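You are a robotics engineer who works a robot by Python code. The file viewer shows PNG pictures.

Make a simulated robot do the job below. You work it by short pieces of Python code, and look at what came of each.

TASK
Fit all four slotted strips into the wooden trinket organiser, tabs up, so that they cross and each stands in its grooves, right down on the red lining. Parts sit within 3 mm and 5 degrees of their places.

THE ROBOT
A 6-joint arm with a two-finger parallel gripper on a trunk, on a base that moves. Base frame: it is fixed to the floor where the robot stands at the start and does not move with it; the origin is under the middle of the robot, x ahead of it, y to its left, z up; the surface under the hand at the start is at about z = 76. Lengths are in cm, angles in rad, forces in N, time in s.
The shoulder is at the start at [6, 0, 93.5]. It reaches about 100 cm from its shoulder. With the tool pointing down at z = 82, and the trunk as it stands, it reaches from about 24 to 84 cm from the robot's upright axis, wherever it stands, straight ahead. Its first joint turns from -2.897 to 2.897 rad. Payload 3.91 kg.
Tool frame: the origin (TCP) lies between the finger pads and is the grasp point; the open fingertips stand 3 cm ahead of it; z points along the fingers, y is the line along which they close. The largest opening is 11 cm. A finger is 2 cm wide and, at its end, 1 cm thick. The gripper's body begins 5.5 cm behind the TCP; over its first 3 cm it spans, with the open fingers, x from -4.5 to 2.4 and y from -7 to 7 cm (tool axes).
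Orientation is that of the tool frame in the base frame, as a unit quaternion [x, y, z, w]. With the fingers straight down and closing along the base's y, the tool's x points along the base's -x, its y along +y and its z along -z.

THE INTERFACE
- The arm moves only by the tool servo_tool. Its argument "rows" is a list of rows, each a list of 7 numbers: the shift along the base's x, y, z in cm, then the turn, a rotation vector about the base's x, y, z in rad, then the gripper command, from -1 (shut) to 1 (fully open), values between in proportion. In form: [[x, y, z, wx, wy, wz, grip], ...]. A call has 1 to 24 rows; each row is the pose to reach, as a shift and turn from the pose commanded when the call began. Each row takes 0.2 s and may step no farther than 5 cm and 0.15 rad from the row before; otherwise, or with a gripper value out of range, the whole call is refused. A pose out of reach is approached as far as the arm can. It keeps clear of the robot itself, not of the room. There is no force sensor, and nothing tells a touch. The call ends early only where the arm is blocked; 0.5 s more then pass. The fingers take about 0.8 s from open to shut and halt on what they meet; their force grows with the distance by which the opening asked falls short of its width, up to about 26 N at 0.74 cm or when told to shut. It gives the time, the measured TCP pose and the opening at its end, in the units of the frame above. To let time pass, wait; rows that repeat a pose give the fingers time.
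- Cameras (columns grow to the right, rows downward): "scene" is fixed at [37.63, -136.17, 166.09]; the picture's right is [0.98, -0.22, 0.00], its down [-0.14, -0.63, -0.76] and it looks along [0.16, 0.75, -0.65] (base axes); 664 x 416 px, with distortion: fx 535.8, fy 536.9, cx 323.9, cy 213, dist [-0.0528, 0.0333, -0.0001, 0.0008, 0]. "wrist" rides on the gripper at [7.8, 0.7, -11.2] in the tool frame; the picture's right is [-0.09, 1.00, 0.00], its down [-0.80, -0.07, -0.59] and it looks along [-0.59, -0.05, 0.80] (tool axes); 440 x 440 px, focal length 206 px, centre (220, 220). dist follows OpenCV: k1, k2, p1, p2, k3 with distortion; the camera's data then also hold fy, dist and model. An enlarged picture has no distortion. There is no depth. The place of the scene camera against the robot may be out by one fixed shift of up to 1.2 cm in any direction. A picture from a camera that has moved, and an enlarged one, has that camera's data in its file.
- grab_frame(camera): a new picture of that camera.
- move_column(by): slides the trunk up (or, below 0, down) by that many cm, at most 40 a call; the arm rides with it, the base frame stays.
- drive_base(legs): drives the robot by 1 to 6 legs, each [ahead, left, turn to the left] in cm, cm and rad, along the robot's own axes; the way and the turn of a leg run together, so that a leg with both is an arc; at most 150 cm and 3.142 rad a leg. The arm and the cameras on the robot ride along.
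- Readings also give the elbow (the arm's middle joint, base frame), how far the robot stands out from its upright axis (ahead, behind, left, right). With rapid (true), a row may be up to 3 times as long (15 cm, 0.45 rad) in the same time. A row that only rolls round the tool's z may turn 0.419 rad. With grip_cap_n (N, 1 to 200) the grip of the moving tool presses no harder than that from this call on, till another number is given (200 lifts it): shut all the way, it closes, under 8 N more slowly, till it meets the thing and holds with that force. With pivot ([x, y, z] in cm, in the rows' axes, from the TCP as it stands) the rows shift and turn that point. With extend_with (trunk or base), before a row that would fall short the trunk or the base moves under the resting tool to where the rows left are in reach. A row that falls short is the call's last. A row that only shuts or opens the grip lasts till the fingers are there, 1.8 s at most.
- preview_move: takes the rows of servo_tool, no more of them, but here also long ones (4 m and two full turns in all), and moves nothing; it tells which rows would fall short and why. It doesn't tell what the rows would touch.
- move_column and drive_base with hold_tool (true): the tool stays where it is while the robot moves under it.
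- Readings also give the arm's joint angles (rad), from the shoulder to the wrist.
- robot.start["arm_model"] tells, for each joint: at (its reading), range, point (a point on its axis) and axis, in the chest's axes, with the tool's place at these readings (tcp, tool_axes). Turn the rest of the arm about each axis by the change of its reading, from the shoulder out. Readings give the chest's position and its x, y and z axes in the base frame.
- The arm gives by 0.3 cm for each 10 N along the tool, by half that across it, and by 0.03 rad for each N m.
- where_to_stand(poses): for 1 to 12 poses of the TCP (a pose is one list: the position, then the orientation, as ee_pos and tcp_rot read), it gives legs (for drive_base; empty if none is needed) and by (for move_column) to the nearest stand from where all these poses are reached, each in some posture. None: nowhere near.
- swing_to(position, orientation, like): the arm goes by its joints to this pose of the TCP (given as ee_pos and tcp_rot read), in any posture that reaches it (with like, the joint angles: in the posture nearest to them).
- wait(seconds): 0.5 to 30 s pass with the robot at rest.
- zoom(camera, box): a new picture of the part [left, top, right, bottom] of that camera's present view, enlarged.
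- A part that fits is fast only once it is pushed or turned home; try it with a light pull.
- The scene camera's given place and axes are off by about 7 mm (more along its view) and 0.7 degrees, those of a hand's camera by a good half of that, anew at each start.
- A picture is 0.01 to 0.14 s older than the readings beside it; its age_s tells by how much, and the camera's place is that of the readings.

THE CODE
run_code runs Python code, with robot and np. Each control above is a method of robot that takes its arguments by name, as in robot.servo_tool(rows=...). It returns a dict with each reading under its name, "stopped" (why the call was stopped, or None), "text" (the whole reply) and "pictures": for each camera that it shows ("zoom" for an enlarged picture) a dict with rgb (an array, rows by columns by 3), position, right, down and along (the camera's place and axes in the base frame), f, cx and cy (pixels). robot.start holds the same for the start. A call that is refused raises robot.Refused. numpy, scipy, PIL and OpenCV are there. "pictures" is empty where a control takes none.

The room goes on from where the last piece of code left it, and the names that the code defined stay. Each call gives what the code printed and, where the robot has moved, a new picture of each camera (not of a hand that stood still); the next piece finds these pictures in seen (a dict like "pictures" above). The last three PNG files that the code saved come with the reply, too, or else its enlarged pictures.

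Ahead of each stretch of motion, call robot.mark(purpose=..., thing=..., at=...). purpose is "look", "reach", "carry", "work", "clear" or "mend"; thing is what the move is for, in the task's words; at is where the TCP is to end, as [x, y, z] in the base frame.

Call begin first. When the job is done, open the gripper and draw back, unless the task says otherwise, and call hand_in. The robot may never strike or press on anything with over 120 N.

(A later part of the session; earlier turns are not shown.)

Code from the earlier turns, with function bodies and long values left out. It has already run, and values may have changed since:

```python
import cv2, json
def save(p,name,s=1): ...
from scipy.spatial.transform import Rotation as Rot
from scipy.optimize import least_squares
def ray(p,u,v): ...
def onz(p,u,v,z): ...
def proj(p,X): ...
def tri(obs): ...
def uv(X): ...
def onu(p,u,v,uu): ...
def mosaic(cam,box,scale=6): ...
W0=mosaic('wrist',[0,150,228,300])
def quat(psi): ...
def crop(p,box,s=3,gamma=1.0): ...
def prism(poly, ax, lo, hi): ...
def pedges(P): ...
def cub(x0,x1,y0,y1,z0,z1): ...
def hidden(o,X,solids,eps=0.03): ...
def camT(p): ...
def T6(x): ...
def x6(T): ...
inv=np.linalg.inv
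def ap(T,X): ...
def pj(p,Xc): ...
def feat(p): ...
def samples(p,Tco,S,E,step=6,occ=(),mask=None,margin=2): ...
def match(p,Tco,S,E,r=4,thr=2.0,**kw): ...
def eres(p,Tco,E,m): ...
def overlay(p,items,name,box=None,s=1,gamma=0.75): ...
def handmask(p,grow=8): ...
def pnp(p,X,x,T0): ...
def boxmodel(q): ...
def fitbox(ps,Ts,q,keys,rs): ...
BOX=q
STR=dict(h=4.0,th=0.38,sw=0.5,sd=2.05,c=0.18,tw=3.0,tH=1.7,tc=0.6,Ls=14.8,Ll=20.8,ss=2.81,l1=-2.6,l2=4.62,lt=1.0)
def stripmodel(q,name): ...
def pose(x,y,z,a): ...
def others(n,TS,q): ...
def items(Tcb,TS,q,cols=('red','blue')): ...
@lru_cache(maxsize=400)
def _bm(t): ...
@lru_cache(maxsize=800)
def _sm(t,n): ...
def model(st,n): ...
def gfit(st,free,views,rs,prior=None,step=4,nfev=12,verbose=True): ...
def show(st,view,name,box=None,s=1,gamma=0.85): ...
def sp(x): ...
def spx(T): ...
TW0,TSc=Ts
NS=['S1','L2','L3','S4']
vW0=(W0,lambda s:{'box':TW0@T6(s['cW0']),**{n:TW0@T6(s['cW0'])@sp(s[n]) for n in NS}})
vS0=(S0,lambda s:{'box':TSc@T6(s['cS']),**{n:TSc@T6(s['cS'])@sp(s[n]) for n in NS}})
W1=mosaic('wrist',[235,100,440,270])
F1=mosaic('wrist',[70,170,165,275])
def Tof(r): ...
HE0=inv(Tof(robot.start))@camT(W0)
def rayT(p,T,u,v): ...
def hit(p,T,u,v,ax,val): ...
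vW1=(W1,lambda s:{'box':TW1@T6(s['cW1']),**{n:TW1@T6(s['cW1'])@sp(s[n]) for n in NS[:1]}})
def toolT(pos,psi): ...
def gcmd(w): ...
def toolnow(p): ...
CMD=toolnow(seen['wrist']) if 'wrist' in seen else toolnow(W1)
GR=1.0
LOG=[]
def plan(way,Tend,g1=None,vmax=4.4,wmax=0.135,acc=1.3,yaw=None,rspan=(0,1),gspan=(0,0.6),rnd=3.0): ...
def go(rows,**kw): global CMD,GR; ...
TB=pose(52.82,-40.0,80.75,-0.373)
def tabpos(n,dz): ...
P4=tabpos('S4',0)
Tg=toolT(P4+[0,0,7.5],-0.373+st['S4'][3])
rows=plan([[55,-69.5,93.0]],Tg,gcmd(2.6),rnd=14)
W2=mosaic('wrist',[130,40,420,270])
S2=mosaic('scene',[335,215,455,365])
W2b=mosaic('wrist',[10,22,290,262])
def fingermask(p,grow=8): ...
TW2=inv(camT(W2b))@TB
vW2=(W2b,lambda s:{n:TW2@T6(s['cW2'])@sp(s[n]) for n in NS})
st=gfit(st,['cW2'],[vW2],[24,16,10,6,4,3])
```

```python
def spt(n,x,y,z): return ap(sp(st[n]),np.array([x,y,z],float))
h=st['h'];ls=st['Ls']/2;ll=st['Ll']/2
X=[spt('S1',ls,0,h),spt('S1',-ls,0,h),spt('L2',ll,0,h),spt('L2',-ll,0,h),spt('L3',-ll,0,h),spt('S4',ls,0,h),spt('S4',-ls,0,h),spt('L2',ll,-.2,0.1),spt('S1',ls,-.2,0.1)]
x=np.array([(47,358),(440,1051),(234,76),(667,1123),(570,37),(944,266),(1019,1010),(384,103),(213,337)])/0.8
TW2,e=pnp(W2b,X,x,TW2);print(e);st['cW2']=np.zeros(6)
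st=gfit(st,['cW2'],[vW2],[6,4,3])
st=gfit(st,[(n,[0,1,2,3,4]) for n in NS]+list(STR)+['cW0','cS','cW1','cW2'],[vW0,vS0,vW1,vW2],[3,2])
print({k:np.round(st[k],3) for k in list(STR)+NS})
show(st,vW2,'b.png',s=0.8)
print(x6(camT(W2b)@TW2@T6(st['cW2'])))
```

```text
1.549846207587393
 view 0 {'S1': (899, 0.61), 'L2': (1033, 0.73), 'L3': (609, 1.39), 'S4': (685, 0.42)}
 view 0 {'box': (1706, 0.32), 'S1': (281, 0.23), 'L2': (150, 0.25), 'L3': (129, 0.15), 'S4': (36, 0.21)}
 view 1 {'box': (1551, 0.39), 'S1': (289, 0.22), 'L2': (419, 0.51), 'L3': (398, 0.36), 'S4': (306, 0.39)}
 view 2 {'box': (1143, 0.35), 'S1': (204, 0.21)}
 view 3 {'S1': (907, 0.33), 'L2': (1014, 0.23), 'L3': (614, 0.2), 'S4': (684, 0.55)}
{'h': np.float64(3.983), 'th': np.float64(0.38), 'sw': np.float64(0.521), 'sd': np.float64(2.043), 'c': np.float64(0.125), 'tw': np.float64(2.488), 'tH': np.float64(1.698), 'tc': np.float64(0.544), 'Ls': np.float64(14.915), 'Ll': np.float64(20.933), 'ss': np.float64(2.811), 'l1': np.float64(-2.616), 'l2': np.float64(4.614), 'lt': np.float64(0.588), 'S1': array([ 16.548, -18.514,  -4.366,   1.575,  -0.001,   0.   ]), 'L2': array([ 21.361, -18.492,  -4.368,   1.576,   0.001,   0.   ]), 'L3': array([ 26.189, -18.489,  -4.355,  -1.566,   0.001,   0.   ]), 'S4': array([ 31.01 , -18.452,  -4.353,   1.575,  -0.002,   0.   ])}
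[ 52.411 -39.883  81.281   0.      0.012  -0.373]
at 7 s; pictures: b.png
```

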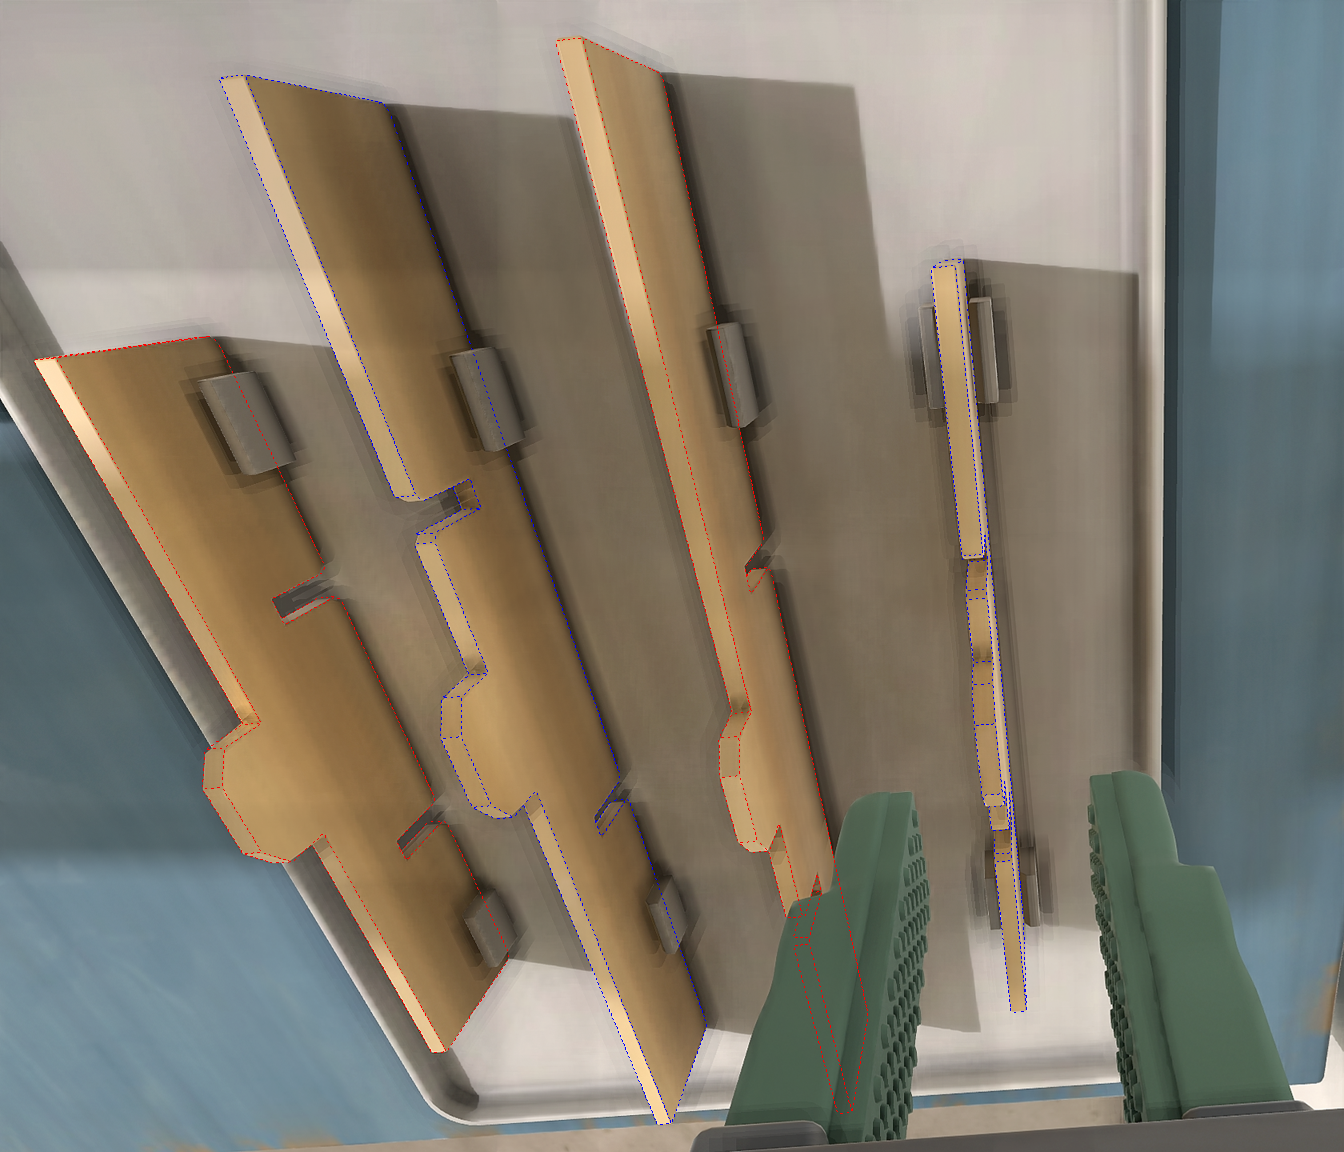

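```python
c5=crop(W2b,(1040,940,1520,1300),3,0.7);save(c5,'a.png')
CAL=[(camT(W0),vW0[1](st)['box']),(camT(W1),vW1[1](st)['box']),(camT(W2b),TW2@T6(st['cW2']))]
FPT=[(F1,675/1.5,195/1.5,-1,1,10.98),(F1,740/1.5,385/1.5,-1,-1,10.98),(W1,357,472,1,1,10.98),(W1,342,615,1,-1,10.98),(W2b,912/.8,793/.8,-1,1,2.61),(W2b,1091/.8,776/.8,1,1,2.61)]
def calib(CAL,tip=None,verbose=True):
    def f(v):
        HE=HE0@T6(v[:6]);Tb=pose(*v[6:10]);s=v[10];d,w,tz=v[11:14];o=[]
        for Tc,Tcb in CAL:
            Tm=inv(Tcb).copy();Tm[:3,3]*=s
            Ta=Tb@Tm@inv(HE);Tr=Tc@inv(HE0)
            o+=list((Ta[:3,3]-Tr[:3,3])/0.07)+list(Rot.from_matrix(Ta[:3,:3]@Tr[:3,:3].T).as_rotvec()/0.002)
        for p,u_,v_,sy,sx,op in FPT:
            o+=list((pj(p,ap(inv(HE),np.array([sx*w,sy*(op/2+d),tz])))-[u_,v_])/3)
        o+=list(v[:3]/0.3)+list(v[3:6]/0.008)+[(s-1)/0.01,(d-0.1)/0.08,(w-0.97)/0.05,(tz-2.95)/(tip or 0.15)]
        return np.array(o)
    R_=least_squares(f,np.r_[np.zeros(6),52.8,-40,80.75,-0.373,1,0.1,1,3]);v=R_.x
    if verbose:
        print('C',v[:3],v[3:6]*1000,'box',v[6:10],'scale',v[10],'pad',v[11:]);print(R_.fun[:6*len(CAL)].reshape(-1,6));print(R_.fun[6*len(CAL):])
    return HE0@T6(v[:6]),pose(*v[6:10]),v[10]
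HE,TBn,SC=calib(CAL);print(HE)
print('S4 in tool',spx(HE@vW2[1](st)['S4']))
HEx,_,_=calib(CAL,tip=2);print('S4 in tool',spx(HEx@vW2[1](st)['S4']))
```

```text
C [-0.156 -0.252  0.067] [0.835 8.087 6.18 ] box [ 52.619 -39.793  80.762  -0.373] scale 0.9976396975364612 pad [0.1   0.99  2.898]
[[-0.489 -0.458  0.599 -0.323 -0.859 -0.409]
 [ 0.121  0.807 -0.202  0.368 -0.18   0.383]
 [ 0.368 -0.35  -0.397  0.549 -0.815 -0.075]]
[-0.163 -0.097  0.182  0.774  0.306  0.495 -1.046 -1.007 -0.237 -0.367  0.432  0.323 -0.521 -0.84   0.222  0.104  1.011  0.772 -0.236 -0.004  0.408
 -0.344]
[[ -0.088  -0.802  -0.591   7.976]
 [  0.996  -0.077  -0.043   0.559]
 [ -0.011  -0.593   0.805 -10.967]
 [  0.      0.      0.      1.   ]]
S4 in tool [ 0.044 -0.287 11.466  0.004  3.137 -0.002]
C [-0.155 -0.127 -0.09 ] [0.807 8.035 6.251] box [ 52.623 -39.798  80.964  -0.373] scale 0.9975759801100059 pad [0.096 0.99  2.683]
[[-0.485 -0.513  0.595 -0.322 -0.845 -0.414]
 [ 0.073  0.837 -0.207  0.374 -0.167  0.378]
 [ 0.411 -0.323 -0.388  0.561 -0.821 -0.08 ]]
[-0.208 -0.072  0.151  0.815  0.354  0.489 -1.    -0.992 -0.168 -0.361  0.356  0.336 -0.518 -0.424 -0.301  0.101  1.004  0.781 -0.242 -0.056  0.396
 -0.134]
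S4 in tool [ 0.036 -0.287 11.265  0.004  3.137 -0.002]
at 7 s; pictures: a.png
```

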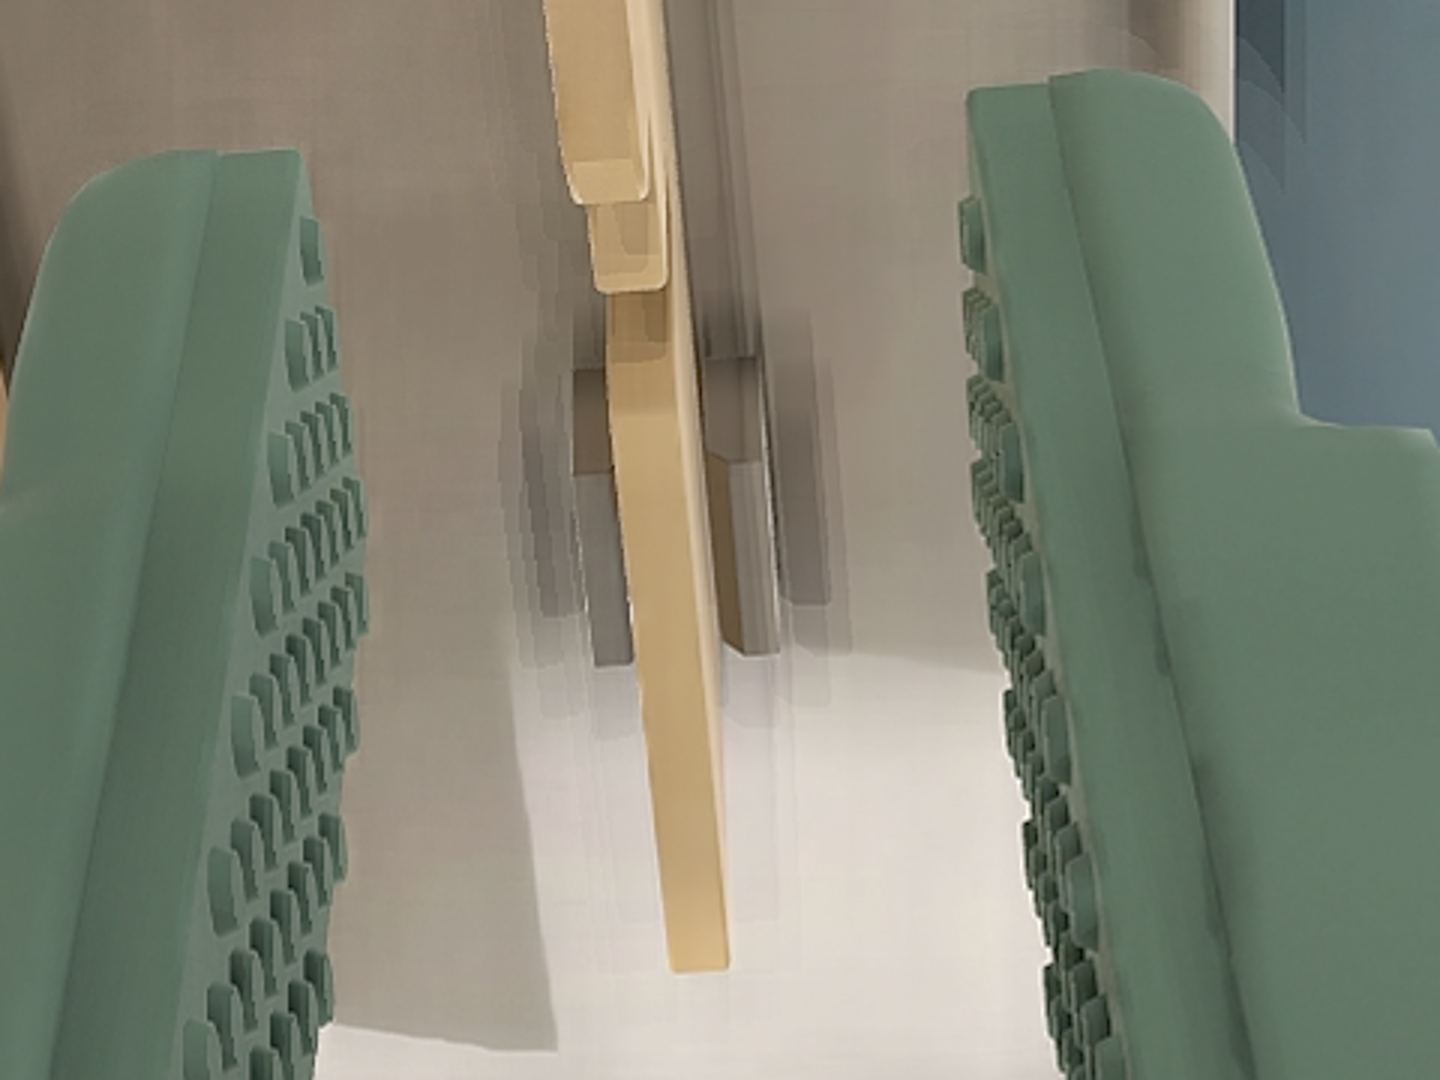

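```python
TB=TBn
def graspT(n,sgn=1):
    # tool pose in the strip's frame: over the tab, tool x along sgn * strip x
    T=np.eye(4);T[:3,:3]=np.diag([sgn,-sgn,-1.]);T[:3,3]=[st['lt'] if n[0]=='L' else 0,0,6.0];return T
def corrected(Tact,Tdes):
    """command pose that brings the measured tool pose Tact to Tdes (both in the base frame)"""
    T=CMD.copy();T[:3,3]+=Tdes[:3,3]-Tact[:3,3];T[:3,:3]=Tdes[:3,:3]@Tact[:3,:3].T@CMD[:3,:3];return T
Tact=TB@inv(TW2@T6(st['cW2']))@inv(HE)
Tdes=TB@sp(st['S4']*[1,1,1,1,0,0])@graspT('S4')
Tg=corrected(Tact,Tdes);print(Tg[:3,3]-CMD[:3,3],Rot.from_matrix(Tg[:3,:3]@CMD[:3,:3].T).as_rotvec())
rows=plan([Tg[:3,3]+[0,0,3]],Tg,vmax=2.0,acc=0.8,rnd=2)
robot.mark(purpose='reach',thing='tab of the short strip with both slots up',at=[float(x) for x in Tg[:3,3]])
r=go(rows)
def wview(box=[10,0,300,262]):
    p=mosaic('wrist',box);p['mask']=fingermask(p);p['step']=6
    p['T0']=inv(camT(p)@inv(HE0)@HE)@TB;return p
W3=wview([0,0,290,262])
st['cW3']=np.zeros(6)
vW3=(W3,lambda s:{n:W3['T0']@T6(s['cW3'])@sp(s[n]) for n in NS})
st=gfit(st,['cW3'],[vW3],[12,8,5,3])
show(st,vW3,'a.png',s=0.7)
print('S4 in tool',spx(HE@vW3[1](st)['S4']))
```

```text
[-0.272  0.177 -5.465] [-0.003 -0.002 -0.004]
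rows 6 t 8.3 stopped None open 2.61 ee [74.81, -68.3, 82.37] q [0.019, 1.14, 0.0, 0.654, -0.002, 1.342, 1.56] chest z 93.39
 cmd [ 74.682 -68.329  82.43 ] read-cmd [-0.044  0.09   0.075] [0.074 3.132 1.787] mrad
 view 0 {'S1': (481, 0.88), 'L2': (742, 0.38), 'L3': (571, 0.44), 'S4': (542, 0.48)}
S4 in tool [-0.065  0.037  6.024 -0.001  3.142  0.001]
at 8 s; pictures: scene, wrist, a.png
```

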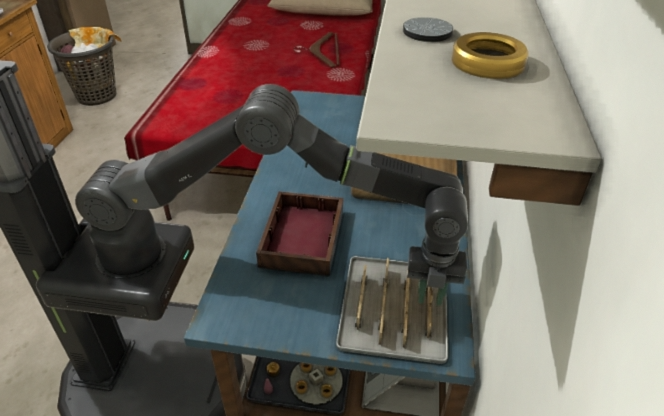

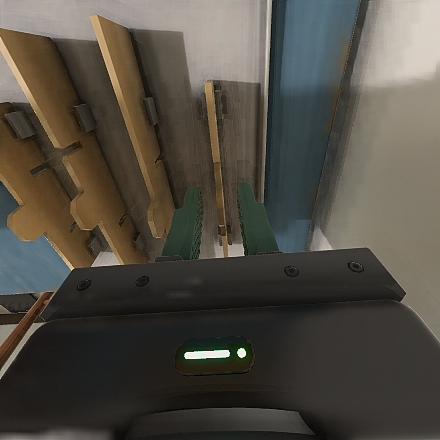

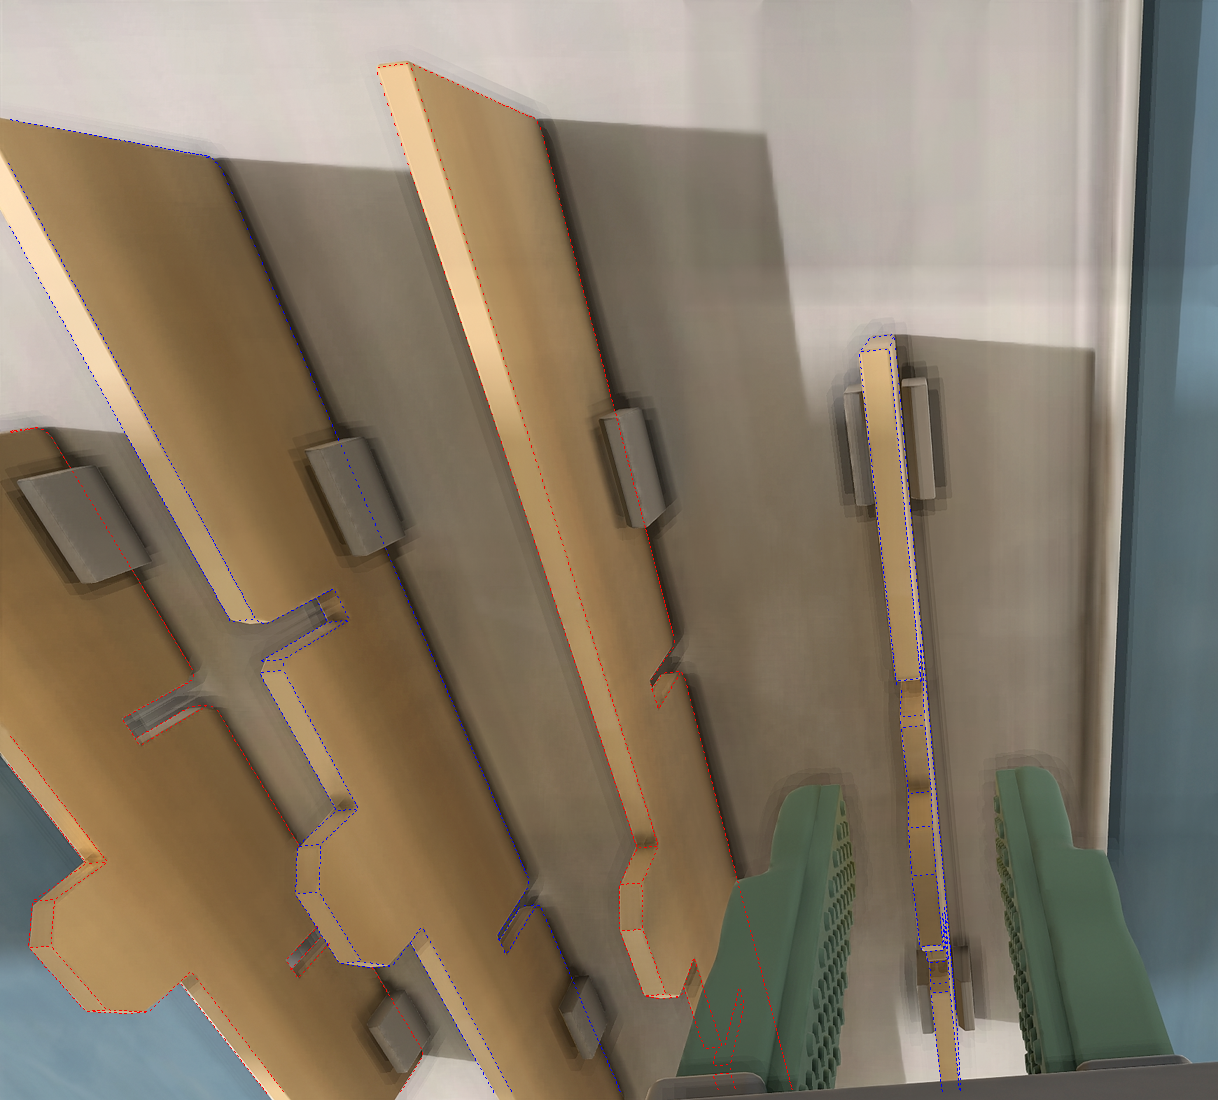

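```python
CAL.append((camT(W3),vW3[1](st)['S4']@inv(sp(st['S4']))))
Tin=HE@vW3[1](st)['S4']
Tin=sp(spx(Tin)*[1,0,1,0,0,1]+[0,0,0,0,np.pi,0])
robot.mark(purpose='reach',thing='tab of the short strip with both slots up',at=[float(x) for x in CMD[:3,3]])
r=go([[0,0,0,0,0,0,-1.0]])
GOAL={'S4':pose(0,st['b1'],-st['D'],np.pi),'S1':pose(0,st['b2'],-st['D'],np.pi),'L2':pose(st['a1'],0,-st['D'],np.pi/2),'L3':pose(st['a2'],0,-st['D'],np.pi/2)}
def up(dz): return pose(0,0,dz,0)
Tact=TB@inv(CAL[-1][1])@inv(HE)
Tdes=TB@up(st['D']+1.2)@GOAL['S4']@inv(Tin)
Tg=corrected(Tact,Tdes)
p0=CMD[:3,3]
rows=plan([[p0[0],p0[1],91.5],[Tg[0,3],Tg[1,3],91.5]],Tg,vmax=3.8,acc=1.1,rspan=(0.2,0.88),rnd=3.5)
print(np.array(rows));print(robot.preview_move(rows=rows)['text'])
pz=robot.zoom(camera='wrist',box=[170,150,270,250])
```

```text
rows 1 t 9.0 stopped None open 0.35 ee [74.82, -68.29, 82.37] q [0.019, 1.141, 0.0, 0.654, -0.002, 1.344, 1.56] chest z 93.39
 cmd [ 74.682 -68.329  82.43 ] read-cmd [-0.033  0.095  0.074] [0.56  3.907 1.808] mrad
[[  0.      0.      0.541   0.      0.      0.     -1.   ]
 [  0.      0.      2.165   0.      0.      0.     -1.   ]
 [  0.      0.      4.871   0.      0.      0.     -1.   ]
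 [ -0.637   0.715   8.264   0.      0.      0.     -1.   ]
 [ -2.337   2.624   9.07   -0.      0.      0.118  -1.   ]
 [ -4.068   4.566   9.07   -0.      0.      0.252  -1.   ]
 [ -5.798   6.509   9.07   -0.      0.      0.386  -1.   ]
 [ -7.528   8.451   9.07   -0.      0.      0.52   -1.   ]
 [ -9.259  10.393   9.07   -0.001   0.      0.653  -1.   ]
 [-10.989  12.336   9.07   -0.001   0.001   0.787  -1.   ]
 [-12.719  14.278   9.07   -0.001   0.001   0.921  -1.   ]
 [-14.449  16.22    9.07   -0.001   0.001   1.055  -1.   ]
 [-16.18   18.163   9.07   -0.001   0.001   1.188  -1.   ]
 [-17.91   20.105   9.07   -0.001   0.001   1.322  -1.   ]
 [-19.64   22.047   9.07   -0.001   0.001   1.456  -1.   ]
 [-21.416  24.041   9.005  -0.001   0.002   1.568  -1.   ]
 [-22.895  25.701   7.654  -0.001   0.002   1.568  -1.   ]
 [-23.15   25.987   6.094  -0.001   0.002   1.568  -1.   ]
 [-23.157  25.995   5.553  -0.001   0.002   1.568  -1.   ]]
every row is in reach
at 9 s; pictures: scene, wrist, 122_zoom.png
```

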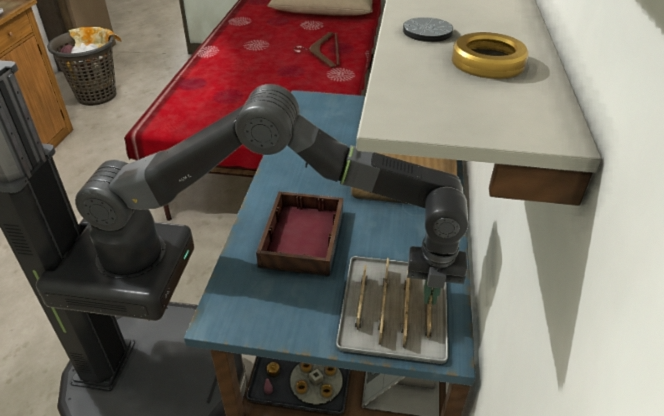

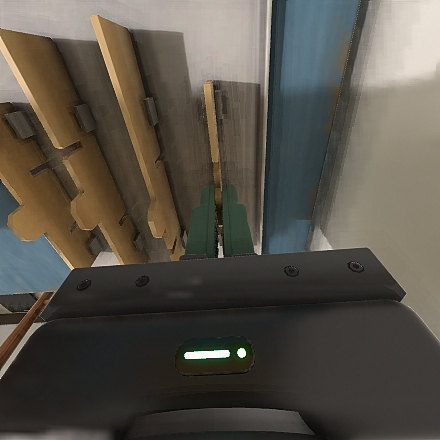

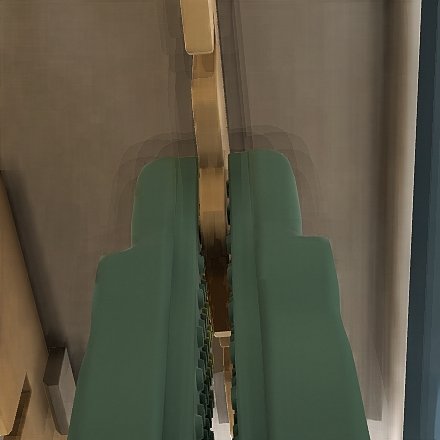

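```python
robot.mark(purpose='carry',thing='short slotted strip with both slots up',at=[float(x) for x in Tg[:3,3]])
r=go(rows)
W4=wview([40,20,440,262])
S4v=mosaic('scene',[245,175,356,285])
st['cW4']=np.zeros(6);st['inS4']=spx(Tin)
vW4=(W4,lambda s:{'box':W4['T0']@T6(s['cW4']),'S4':inv(HE)@sp(s['inS4'])})
vS4=(S4v,lambda s:{'box':TSc@T6(s['cS']),'S4':TSc@T6(s['cS'])@inv(W4['T0']@T6(s['cW4']))@inv(HE)@sp(s['inS4'])})
show(st,vW4,'a.png',s=0.6);show(st,vS4,'b.png',s=1.6)
```

```text
rows 19 t 13.4 stopped None open 0.35 ee [51.51, -42.27, 87.99] q [-0.356, 0.461, 0.0, 1.754, 0.005, 0.923, 0.368] chest z 93.43
 cmd [ 51.526 -42.334  87.983] read-cmd [-0.037 -0.056  0.035] [ 3.369 -1.961 -2.703] mrad
at 13 s; pictures: scene, wrist, a.png, b.png
```

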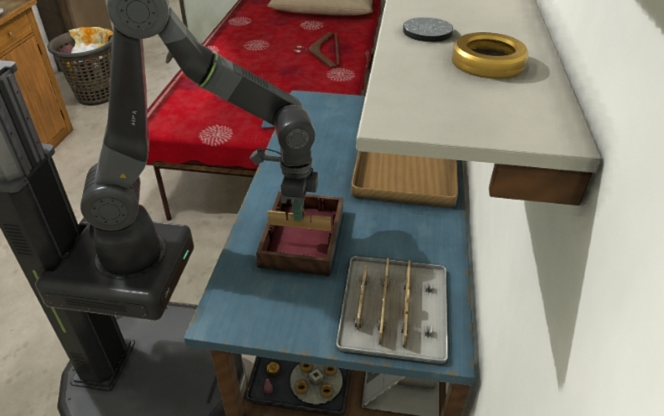

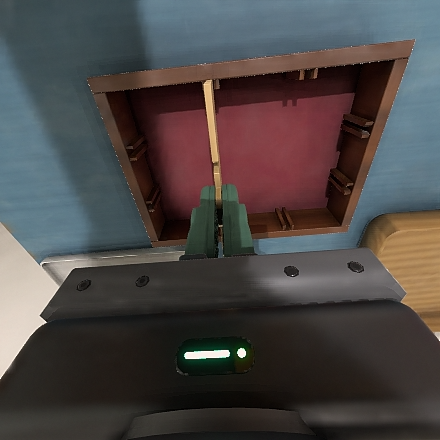

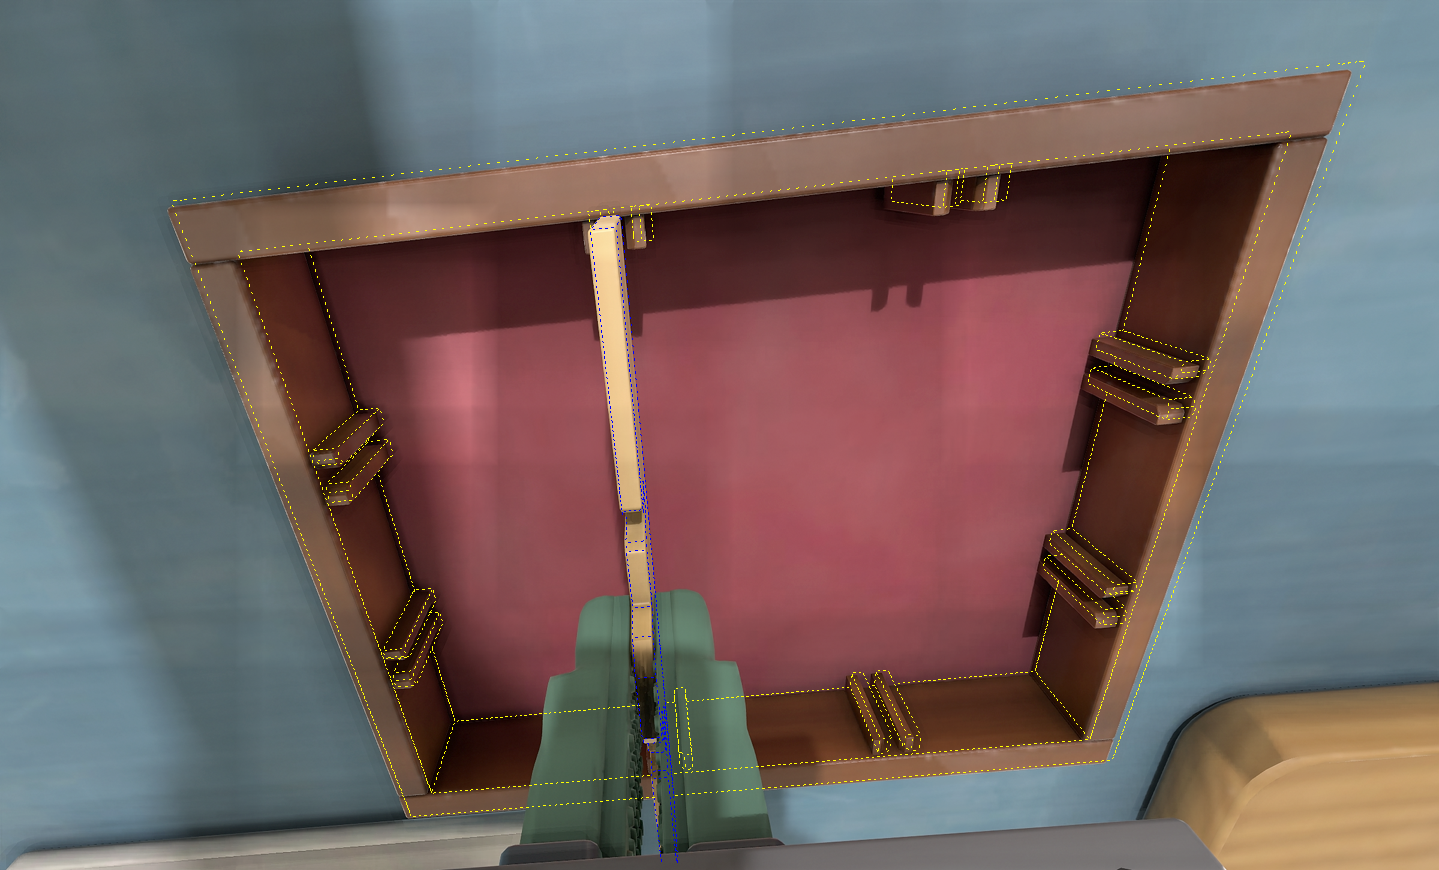

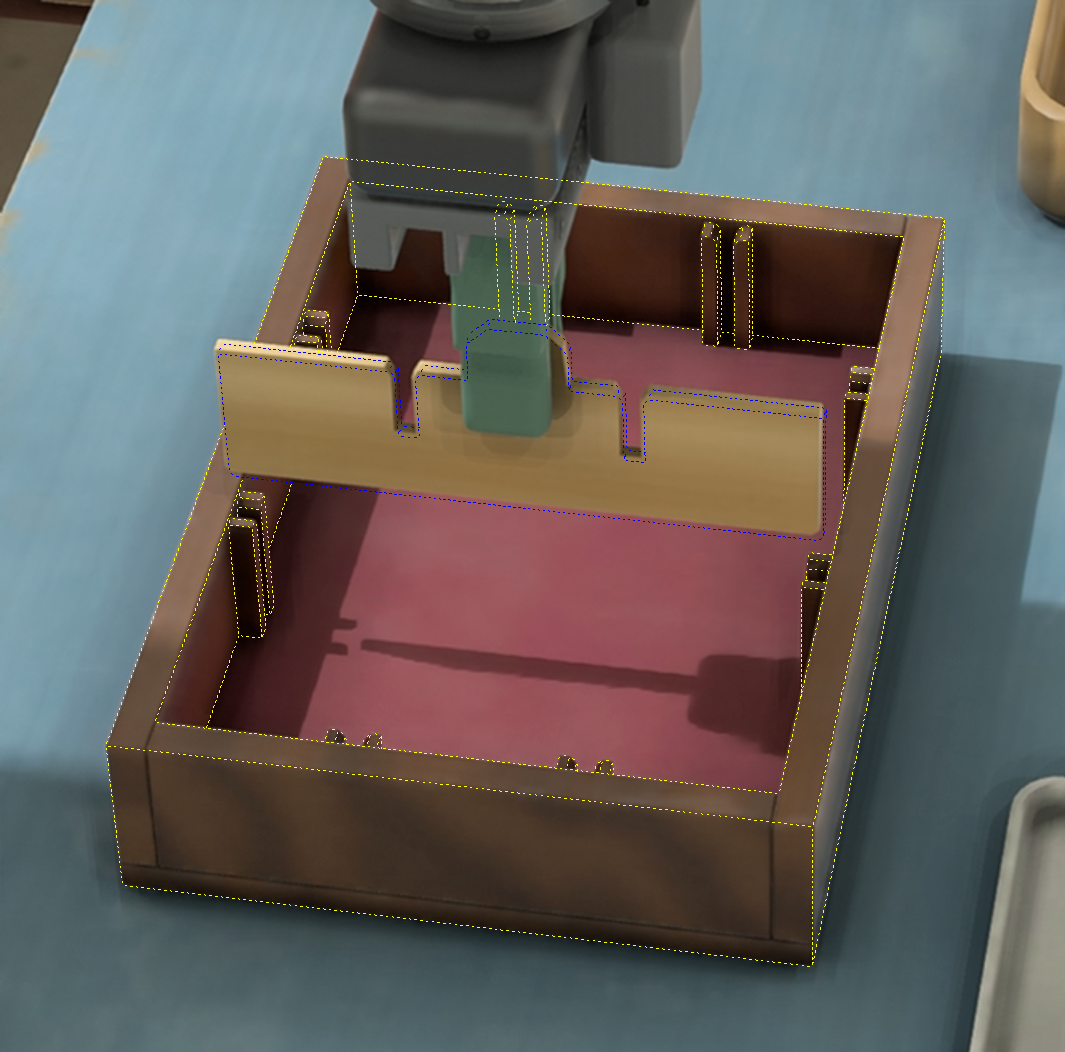

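```python
def polymask(p,poly,s=1,grow=0):
    m=np.zeros(p['rgb'].shape[:2],np.uint8);cv2.fillPoly(m,[(np.array(poly)/s).astype(np.int32)],1);return m>0
S4v['mask']=polymask(S4v,[(335,0),(335,275),(445,280),(455,440),(556,442),(572,300),(600,170),(710,175),(710,0)],1.6)
vW4b=(W4,lambda s:{'box':W4['T0']@T6(s['cW4'])})
W4['T0'],e=pnp(W4,[(-8.5,-11.5,0),(-8.5,11.5,0),(8.5,11.5,0),(8.5,-11.5,0)],np.array([(168,210),(1351,70),(1107,761),(409,817)])/0.6,W4['T0']);print(e)
st=gfit(st,['cW4'],[vW4b],[8,5,3])
st=gfit(st,['inS4'],[vW4,vS4],[6,4,3],prior=lambda s:(s['inS4']-spx(Tin))/[.1,.05,.1,.004,.004,.01])
st=gfit(st,['inS4','cW4','cS']+[k for k in BOX if k!='A'],[vW4,vS4,vW0,vS0,vW1],[3,2],prior=lambda s:(s['inS4']-spx(Tin))/[.1,.05,.1,.004,.004,.01])
print({k:np.round(st[k],3) for k in BOX})
print('in hand',st['inS4'],spx(Tin))
Tn=vW4[1](st);Tsb=inv(Tn['box'])@Tn['S4'];print('strip in box',np.round(spx(Tsb),4))
show(st,vW4,'a.png',box=(800,250,1400,1450),s=1);show(st,vS4,'b.png',s=1.6)
CAL.append((camT(W4),Tn['box']));_=calib(CAL)
```

```text
2.5855435114858665
 view 0 {'box': (2134, 0.75)}
 view 0 {'box': (2118, 0.73), 'S4': (323, 0.48)}
 view 1 {'box': (1283, 0.47), 'S4': (327, 0.4)}
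 view 0 {'box': (2090, 0.51), 'S4': (318, 0.45)}
 view 1 {'box': (1263, 0.41), 'S4': (324, 0.38)}
 view 2 {'box': (1689, 0.36), 'S1': (281, 0.22), 'L2': (150, 0.25), 'L3': (129, 0.15), 'S4': (36, 0.21)}
 view 3 {'box': (1548, 0.38), 'S1': (291, 0.26), 'L2': (416, 0.48), 'L3': (398, 0.36), 'S4': (306, 0.37)}
 view 4 {'box': (1134, 0.31), 'S1': (204, 0.21)}
{'A': np.float64(8.5), 'B': np.float64(11.51), 't': np.float64(0.96), 'H': np.float64(4.758), 'D': np.float64(3.952), 'a1': np.float64(-2.812), 'a2': np.float64(2.814), 'b1': np.float64(-2.608), 'b2': np.float64(4.621), 'gap': np.float64(0.488), 'rw': np.float64(0.392), 'rp': np.float64(0.601), 'rt': np.float64(0.175), 'cw': np.float64(0.155), 'ch': np.float64(0.181)}
in hand [-0.074 -0.001  6.049 -0.002  3.137  0.005] [-0.065  0.     6.024  0.     3.142  0.001]
strip in box [-0.154 -2.633  1.238  3.139 -0.01  -0.001]
C [-0.156 -0.25   0.073] [0.961 8.023 6.735] box [ 52.628 -39.866  80.802  -0.374] scale 0.9966707641106414 pad [0.098 0.99  2.898]
[[ 0.079 -1.542  0.791 -0.467 -0.911 -0.533]
 [ 0.294  0.39  -0.011  0.215 -0.177  0.26 ]
 [-0.124 -1.279 -0.006  0.552 -0.663 -0.198]
 [ 0.343  0.469 -0.993  0.531 -1.03   0.223]
 [-0.592  1.961  0.218 -0.503 -0.573  0.04 ]]
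[-0.198 -0.013  0.17   0.848  0.287  0.405 -1.037 -1.093 -0.239 -0.35   0.374  0.302 -0.519 -0.834  0.242  0.12   1.003  0.842 -0.333 -0.022  0.399
 -0.347]
at 13 s; pictures: a.png, b.png
```

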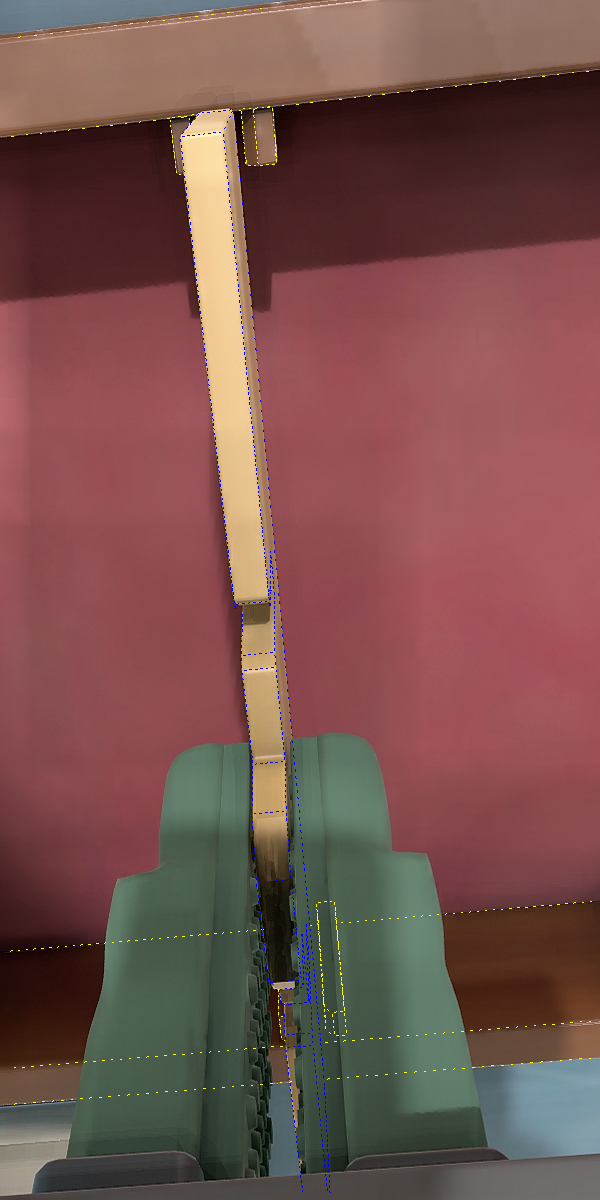

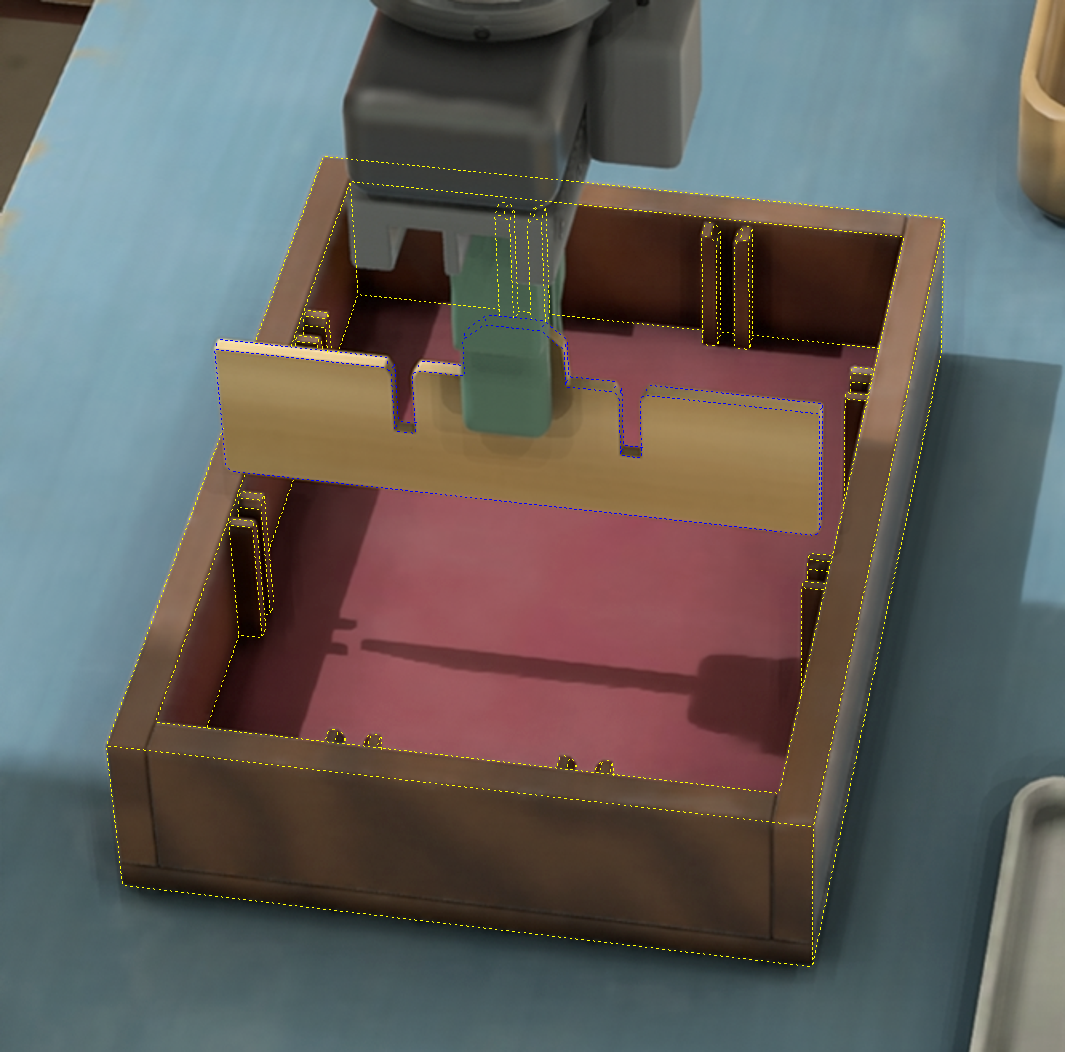

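```python
GOAL={'S4':pose(0,st['b1'],-st['D'],np.pi),'S1':pose(0,st['b2'],-st['D'],np.pi),'L2':pose(st['a1'],0,-st['D'],np.pi/2),'L3':pose(st['a2'],0,-st['D'],np.pi/2)}
PLACED=[];NV=[4];VIEWS={}
def handpolymask(p,Tct):
    # mask the gripper in a scene picture, from the tool's pose in that camera
    m=np.zeros(p['rgb'].shape[:2],np.uint8)
    for c in [cub(-1.2,1.2,-2.2,2.2,-6,3.1),cub(-4.8,2.7,-7.3,7.3,-16,-3.8),cub(-7,7,-7,7,-35,-12),cub(5,11.5,-2,3.5,-15,-9.5)]:
        cv2.fillConvexPoly(m,cv2.convexHull(pj(p,ap(Tct,c)).astype(np.int32)),1)
    return m>0
def measure(n,pic=True,coarse=(14,9,5,3),T0=None,held=True):
    NV[0]+=1;k='cW%d'%NV[0];global st
    W=wview([0,0,440,262]);S=mosaic('scene',[245,175,356,285])
    if T0 is None: T0=inv(camT(W)@inv(HE0)@HE)@TBloc
    st[k]=np.zeros(6);pl=list(PLACED);kb='b'+k;st[kb]=st[LASTB[0]].copy();LASTB[0]=kb
    def fw(s):
        T=T0@T6(s[k]);o={'box':T,**{m:T@sp(s['p'+m]) for m in pl}}
        if held: o[n]=inv(HE)@sp(s['in'+n])
        return o
    def fs(s):
        T=TSc@T6(s['cS'])@pose(s[kb][0],s[kb][1],0,s[kb][2]);o={'box':T,**{m:T@sp(s['p'+m]) for m in pl}}
        if held: o[n]=T@inv(T0@T6(s[k]))@inv(HE)@sp(s['in'+n])
        return o
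    vw,vs=(W,fw),(S,fs)
    st=gfit(st,[k],[(W,lambda s:{'box':fw(s)['box']})],coarse,verbose=False)
    S['mask']=handpolymask(S,fs(st)['box']@inv(fw(st)['box'])@inv(HE))
    st=gfit(st,[kb],[(S,lambda s:{'box':fs(s)['box']})],[6,3],verbose=False)
    ks=(['in'+n] if held else [])+['p'+m for m in pl];x0={a:st[a].copy() for a in ks}
    pr=lambda s:np.concatenate([np.zeros(1)]+[(s[a]-x0[a])/([.1,.04,.1,.004,.004,.01] if a[0]=='i' else [.06,.06,.1,.004,.01,.004]) for a in ks])
    st=gfit(st,ks+[k,kb],[vw,vs],[5,3,2],prior=pr)
    Tn=fw(st);Tact=inv(Tn['box'])@inv(HE)
    print('box shift',st[kb])
    for m in pl: print(' placed',m,np.round(spx(inv(GOAL[m])@sp(st['p'+m])),3))
    if held: print('in hand',np.round(st['in'+n],3),'\nstrip vs goal (along, across, up, yaw, roll, pitch)',np.round(spx(inv(GOAL[n])@Tact@sp(st['in'+n])),4))
    if pic: show(st,vw,'a.png',s=0.55);show(st,vs,'b.png',s=1.5)
    VIEWS[NV[0]]=(vw,vs);return Tact
def target(n,Tact,dz):
    Tdes=up(dz)@GOAL[n]@inv(sp(st['in'+n]));return corrected(TB@Tact,TB@Tdes)
st['b0']=np.zeros(3);LASTB=['b0']
TBloc=camT(W4)@inv(HE0)@HE@Tn['box']
Tact=inv(Tn['box'])@inv(HE)
Tg=target('S4',Tact,st['D']+0.15)
rows=plan([],Tg,vmax=0.7,acc=0.4);print(np.array(rows))
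robot.mark(purpose='carry',thing='short slotted strip with both slots up',at=[float(x) for x in Tg[:3,3]])
r=go(rows)
Tact=measure('S4')
```

```text
[[ 0.021  0.003 -0.136 -0.001  0.     0.    -1.   ]
 [ 0.085  0.011 -0.544 -0.005  0.001  0.001 -1.   ]
 [ 0.149  0.019 -0.952 -0.008  0.003  0.002 -1.   ]
 [ 0.17   0.022 -1.088 -0.009  0.003  0.002 -1.   ]]
rows 4 t 14.5 stopped None open 0.35 ee [51.62, -42.34, 86.9] q [-0.36, 0.485, 0.0, 1.761, -0.005, 0.894, 0.379] chest z 93.43
 cmd [ 51.696 -42.312  86.894] read-cmd [-0.025  0.028  0.076] [ 3.323 -2.068 -3.901] mrad
 view 0 {'box': (2192, 0.5), 'S4': (323, 0.45)}
 view 1 {'box': (1156, 0.35), 'S4': (263, 0.33)}
box shift [ 0.008 -0.002  0.001]
in hand [-0.068  0.001  6.038 -0.003  3.137  0.005] 
strip vs goal (along, across, up, yaw, roll, pitch) [-0.014  0.042  4.106 -0.002 -0.    -0.001]
at 15 s; pictures: scene, wrist, a.png, b.png
```

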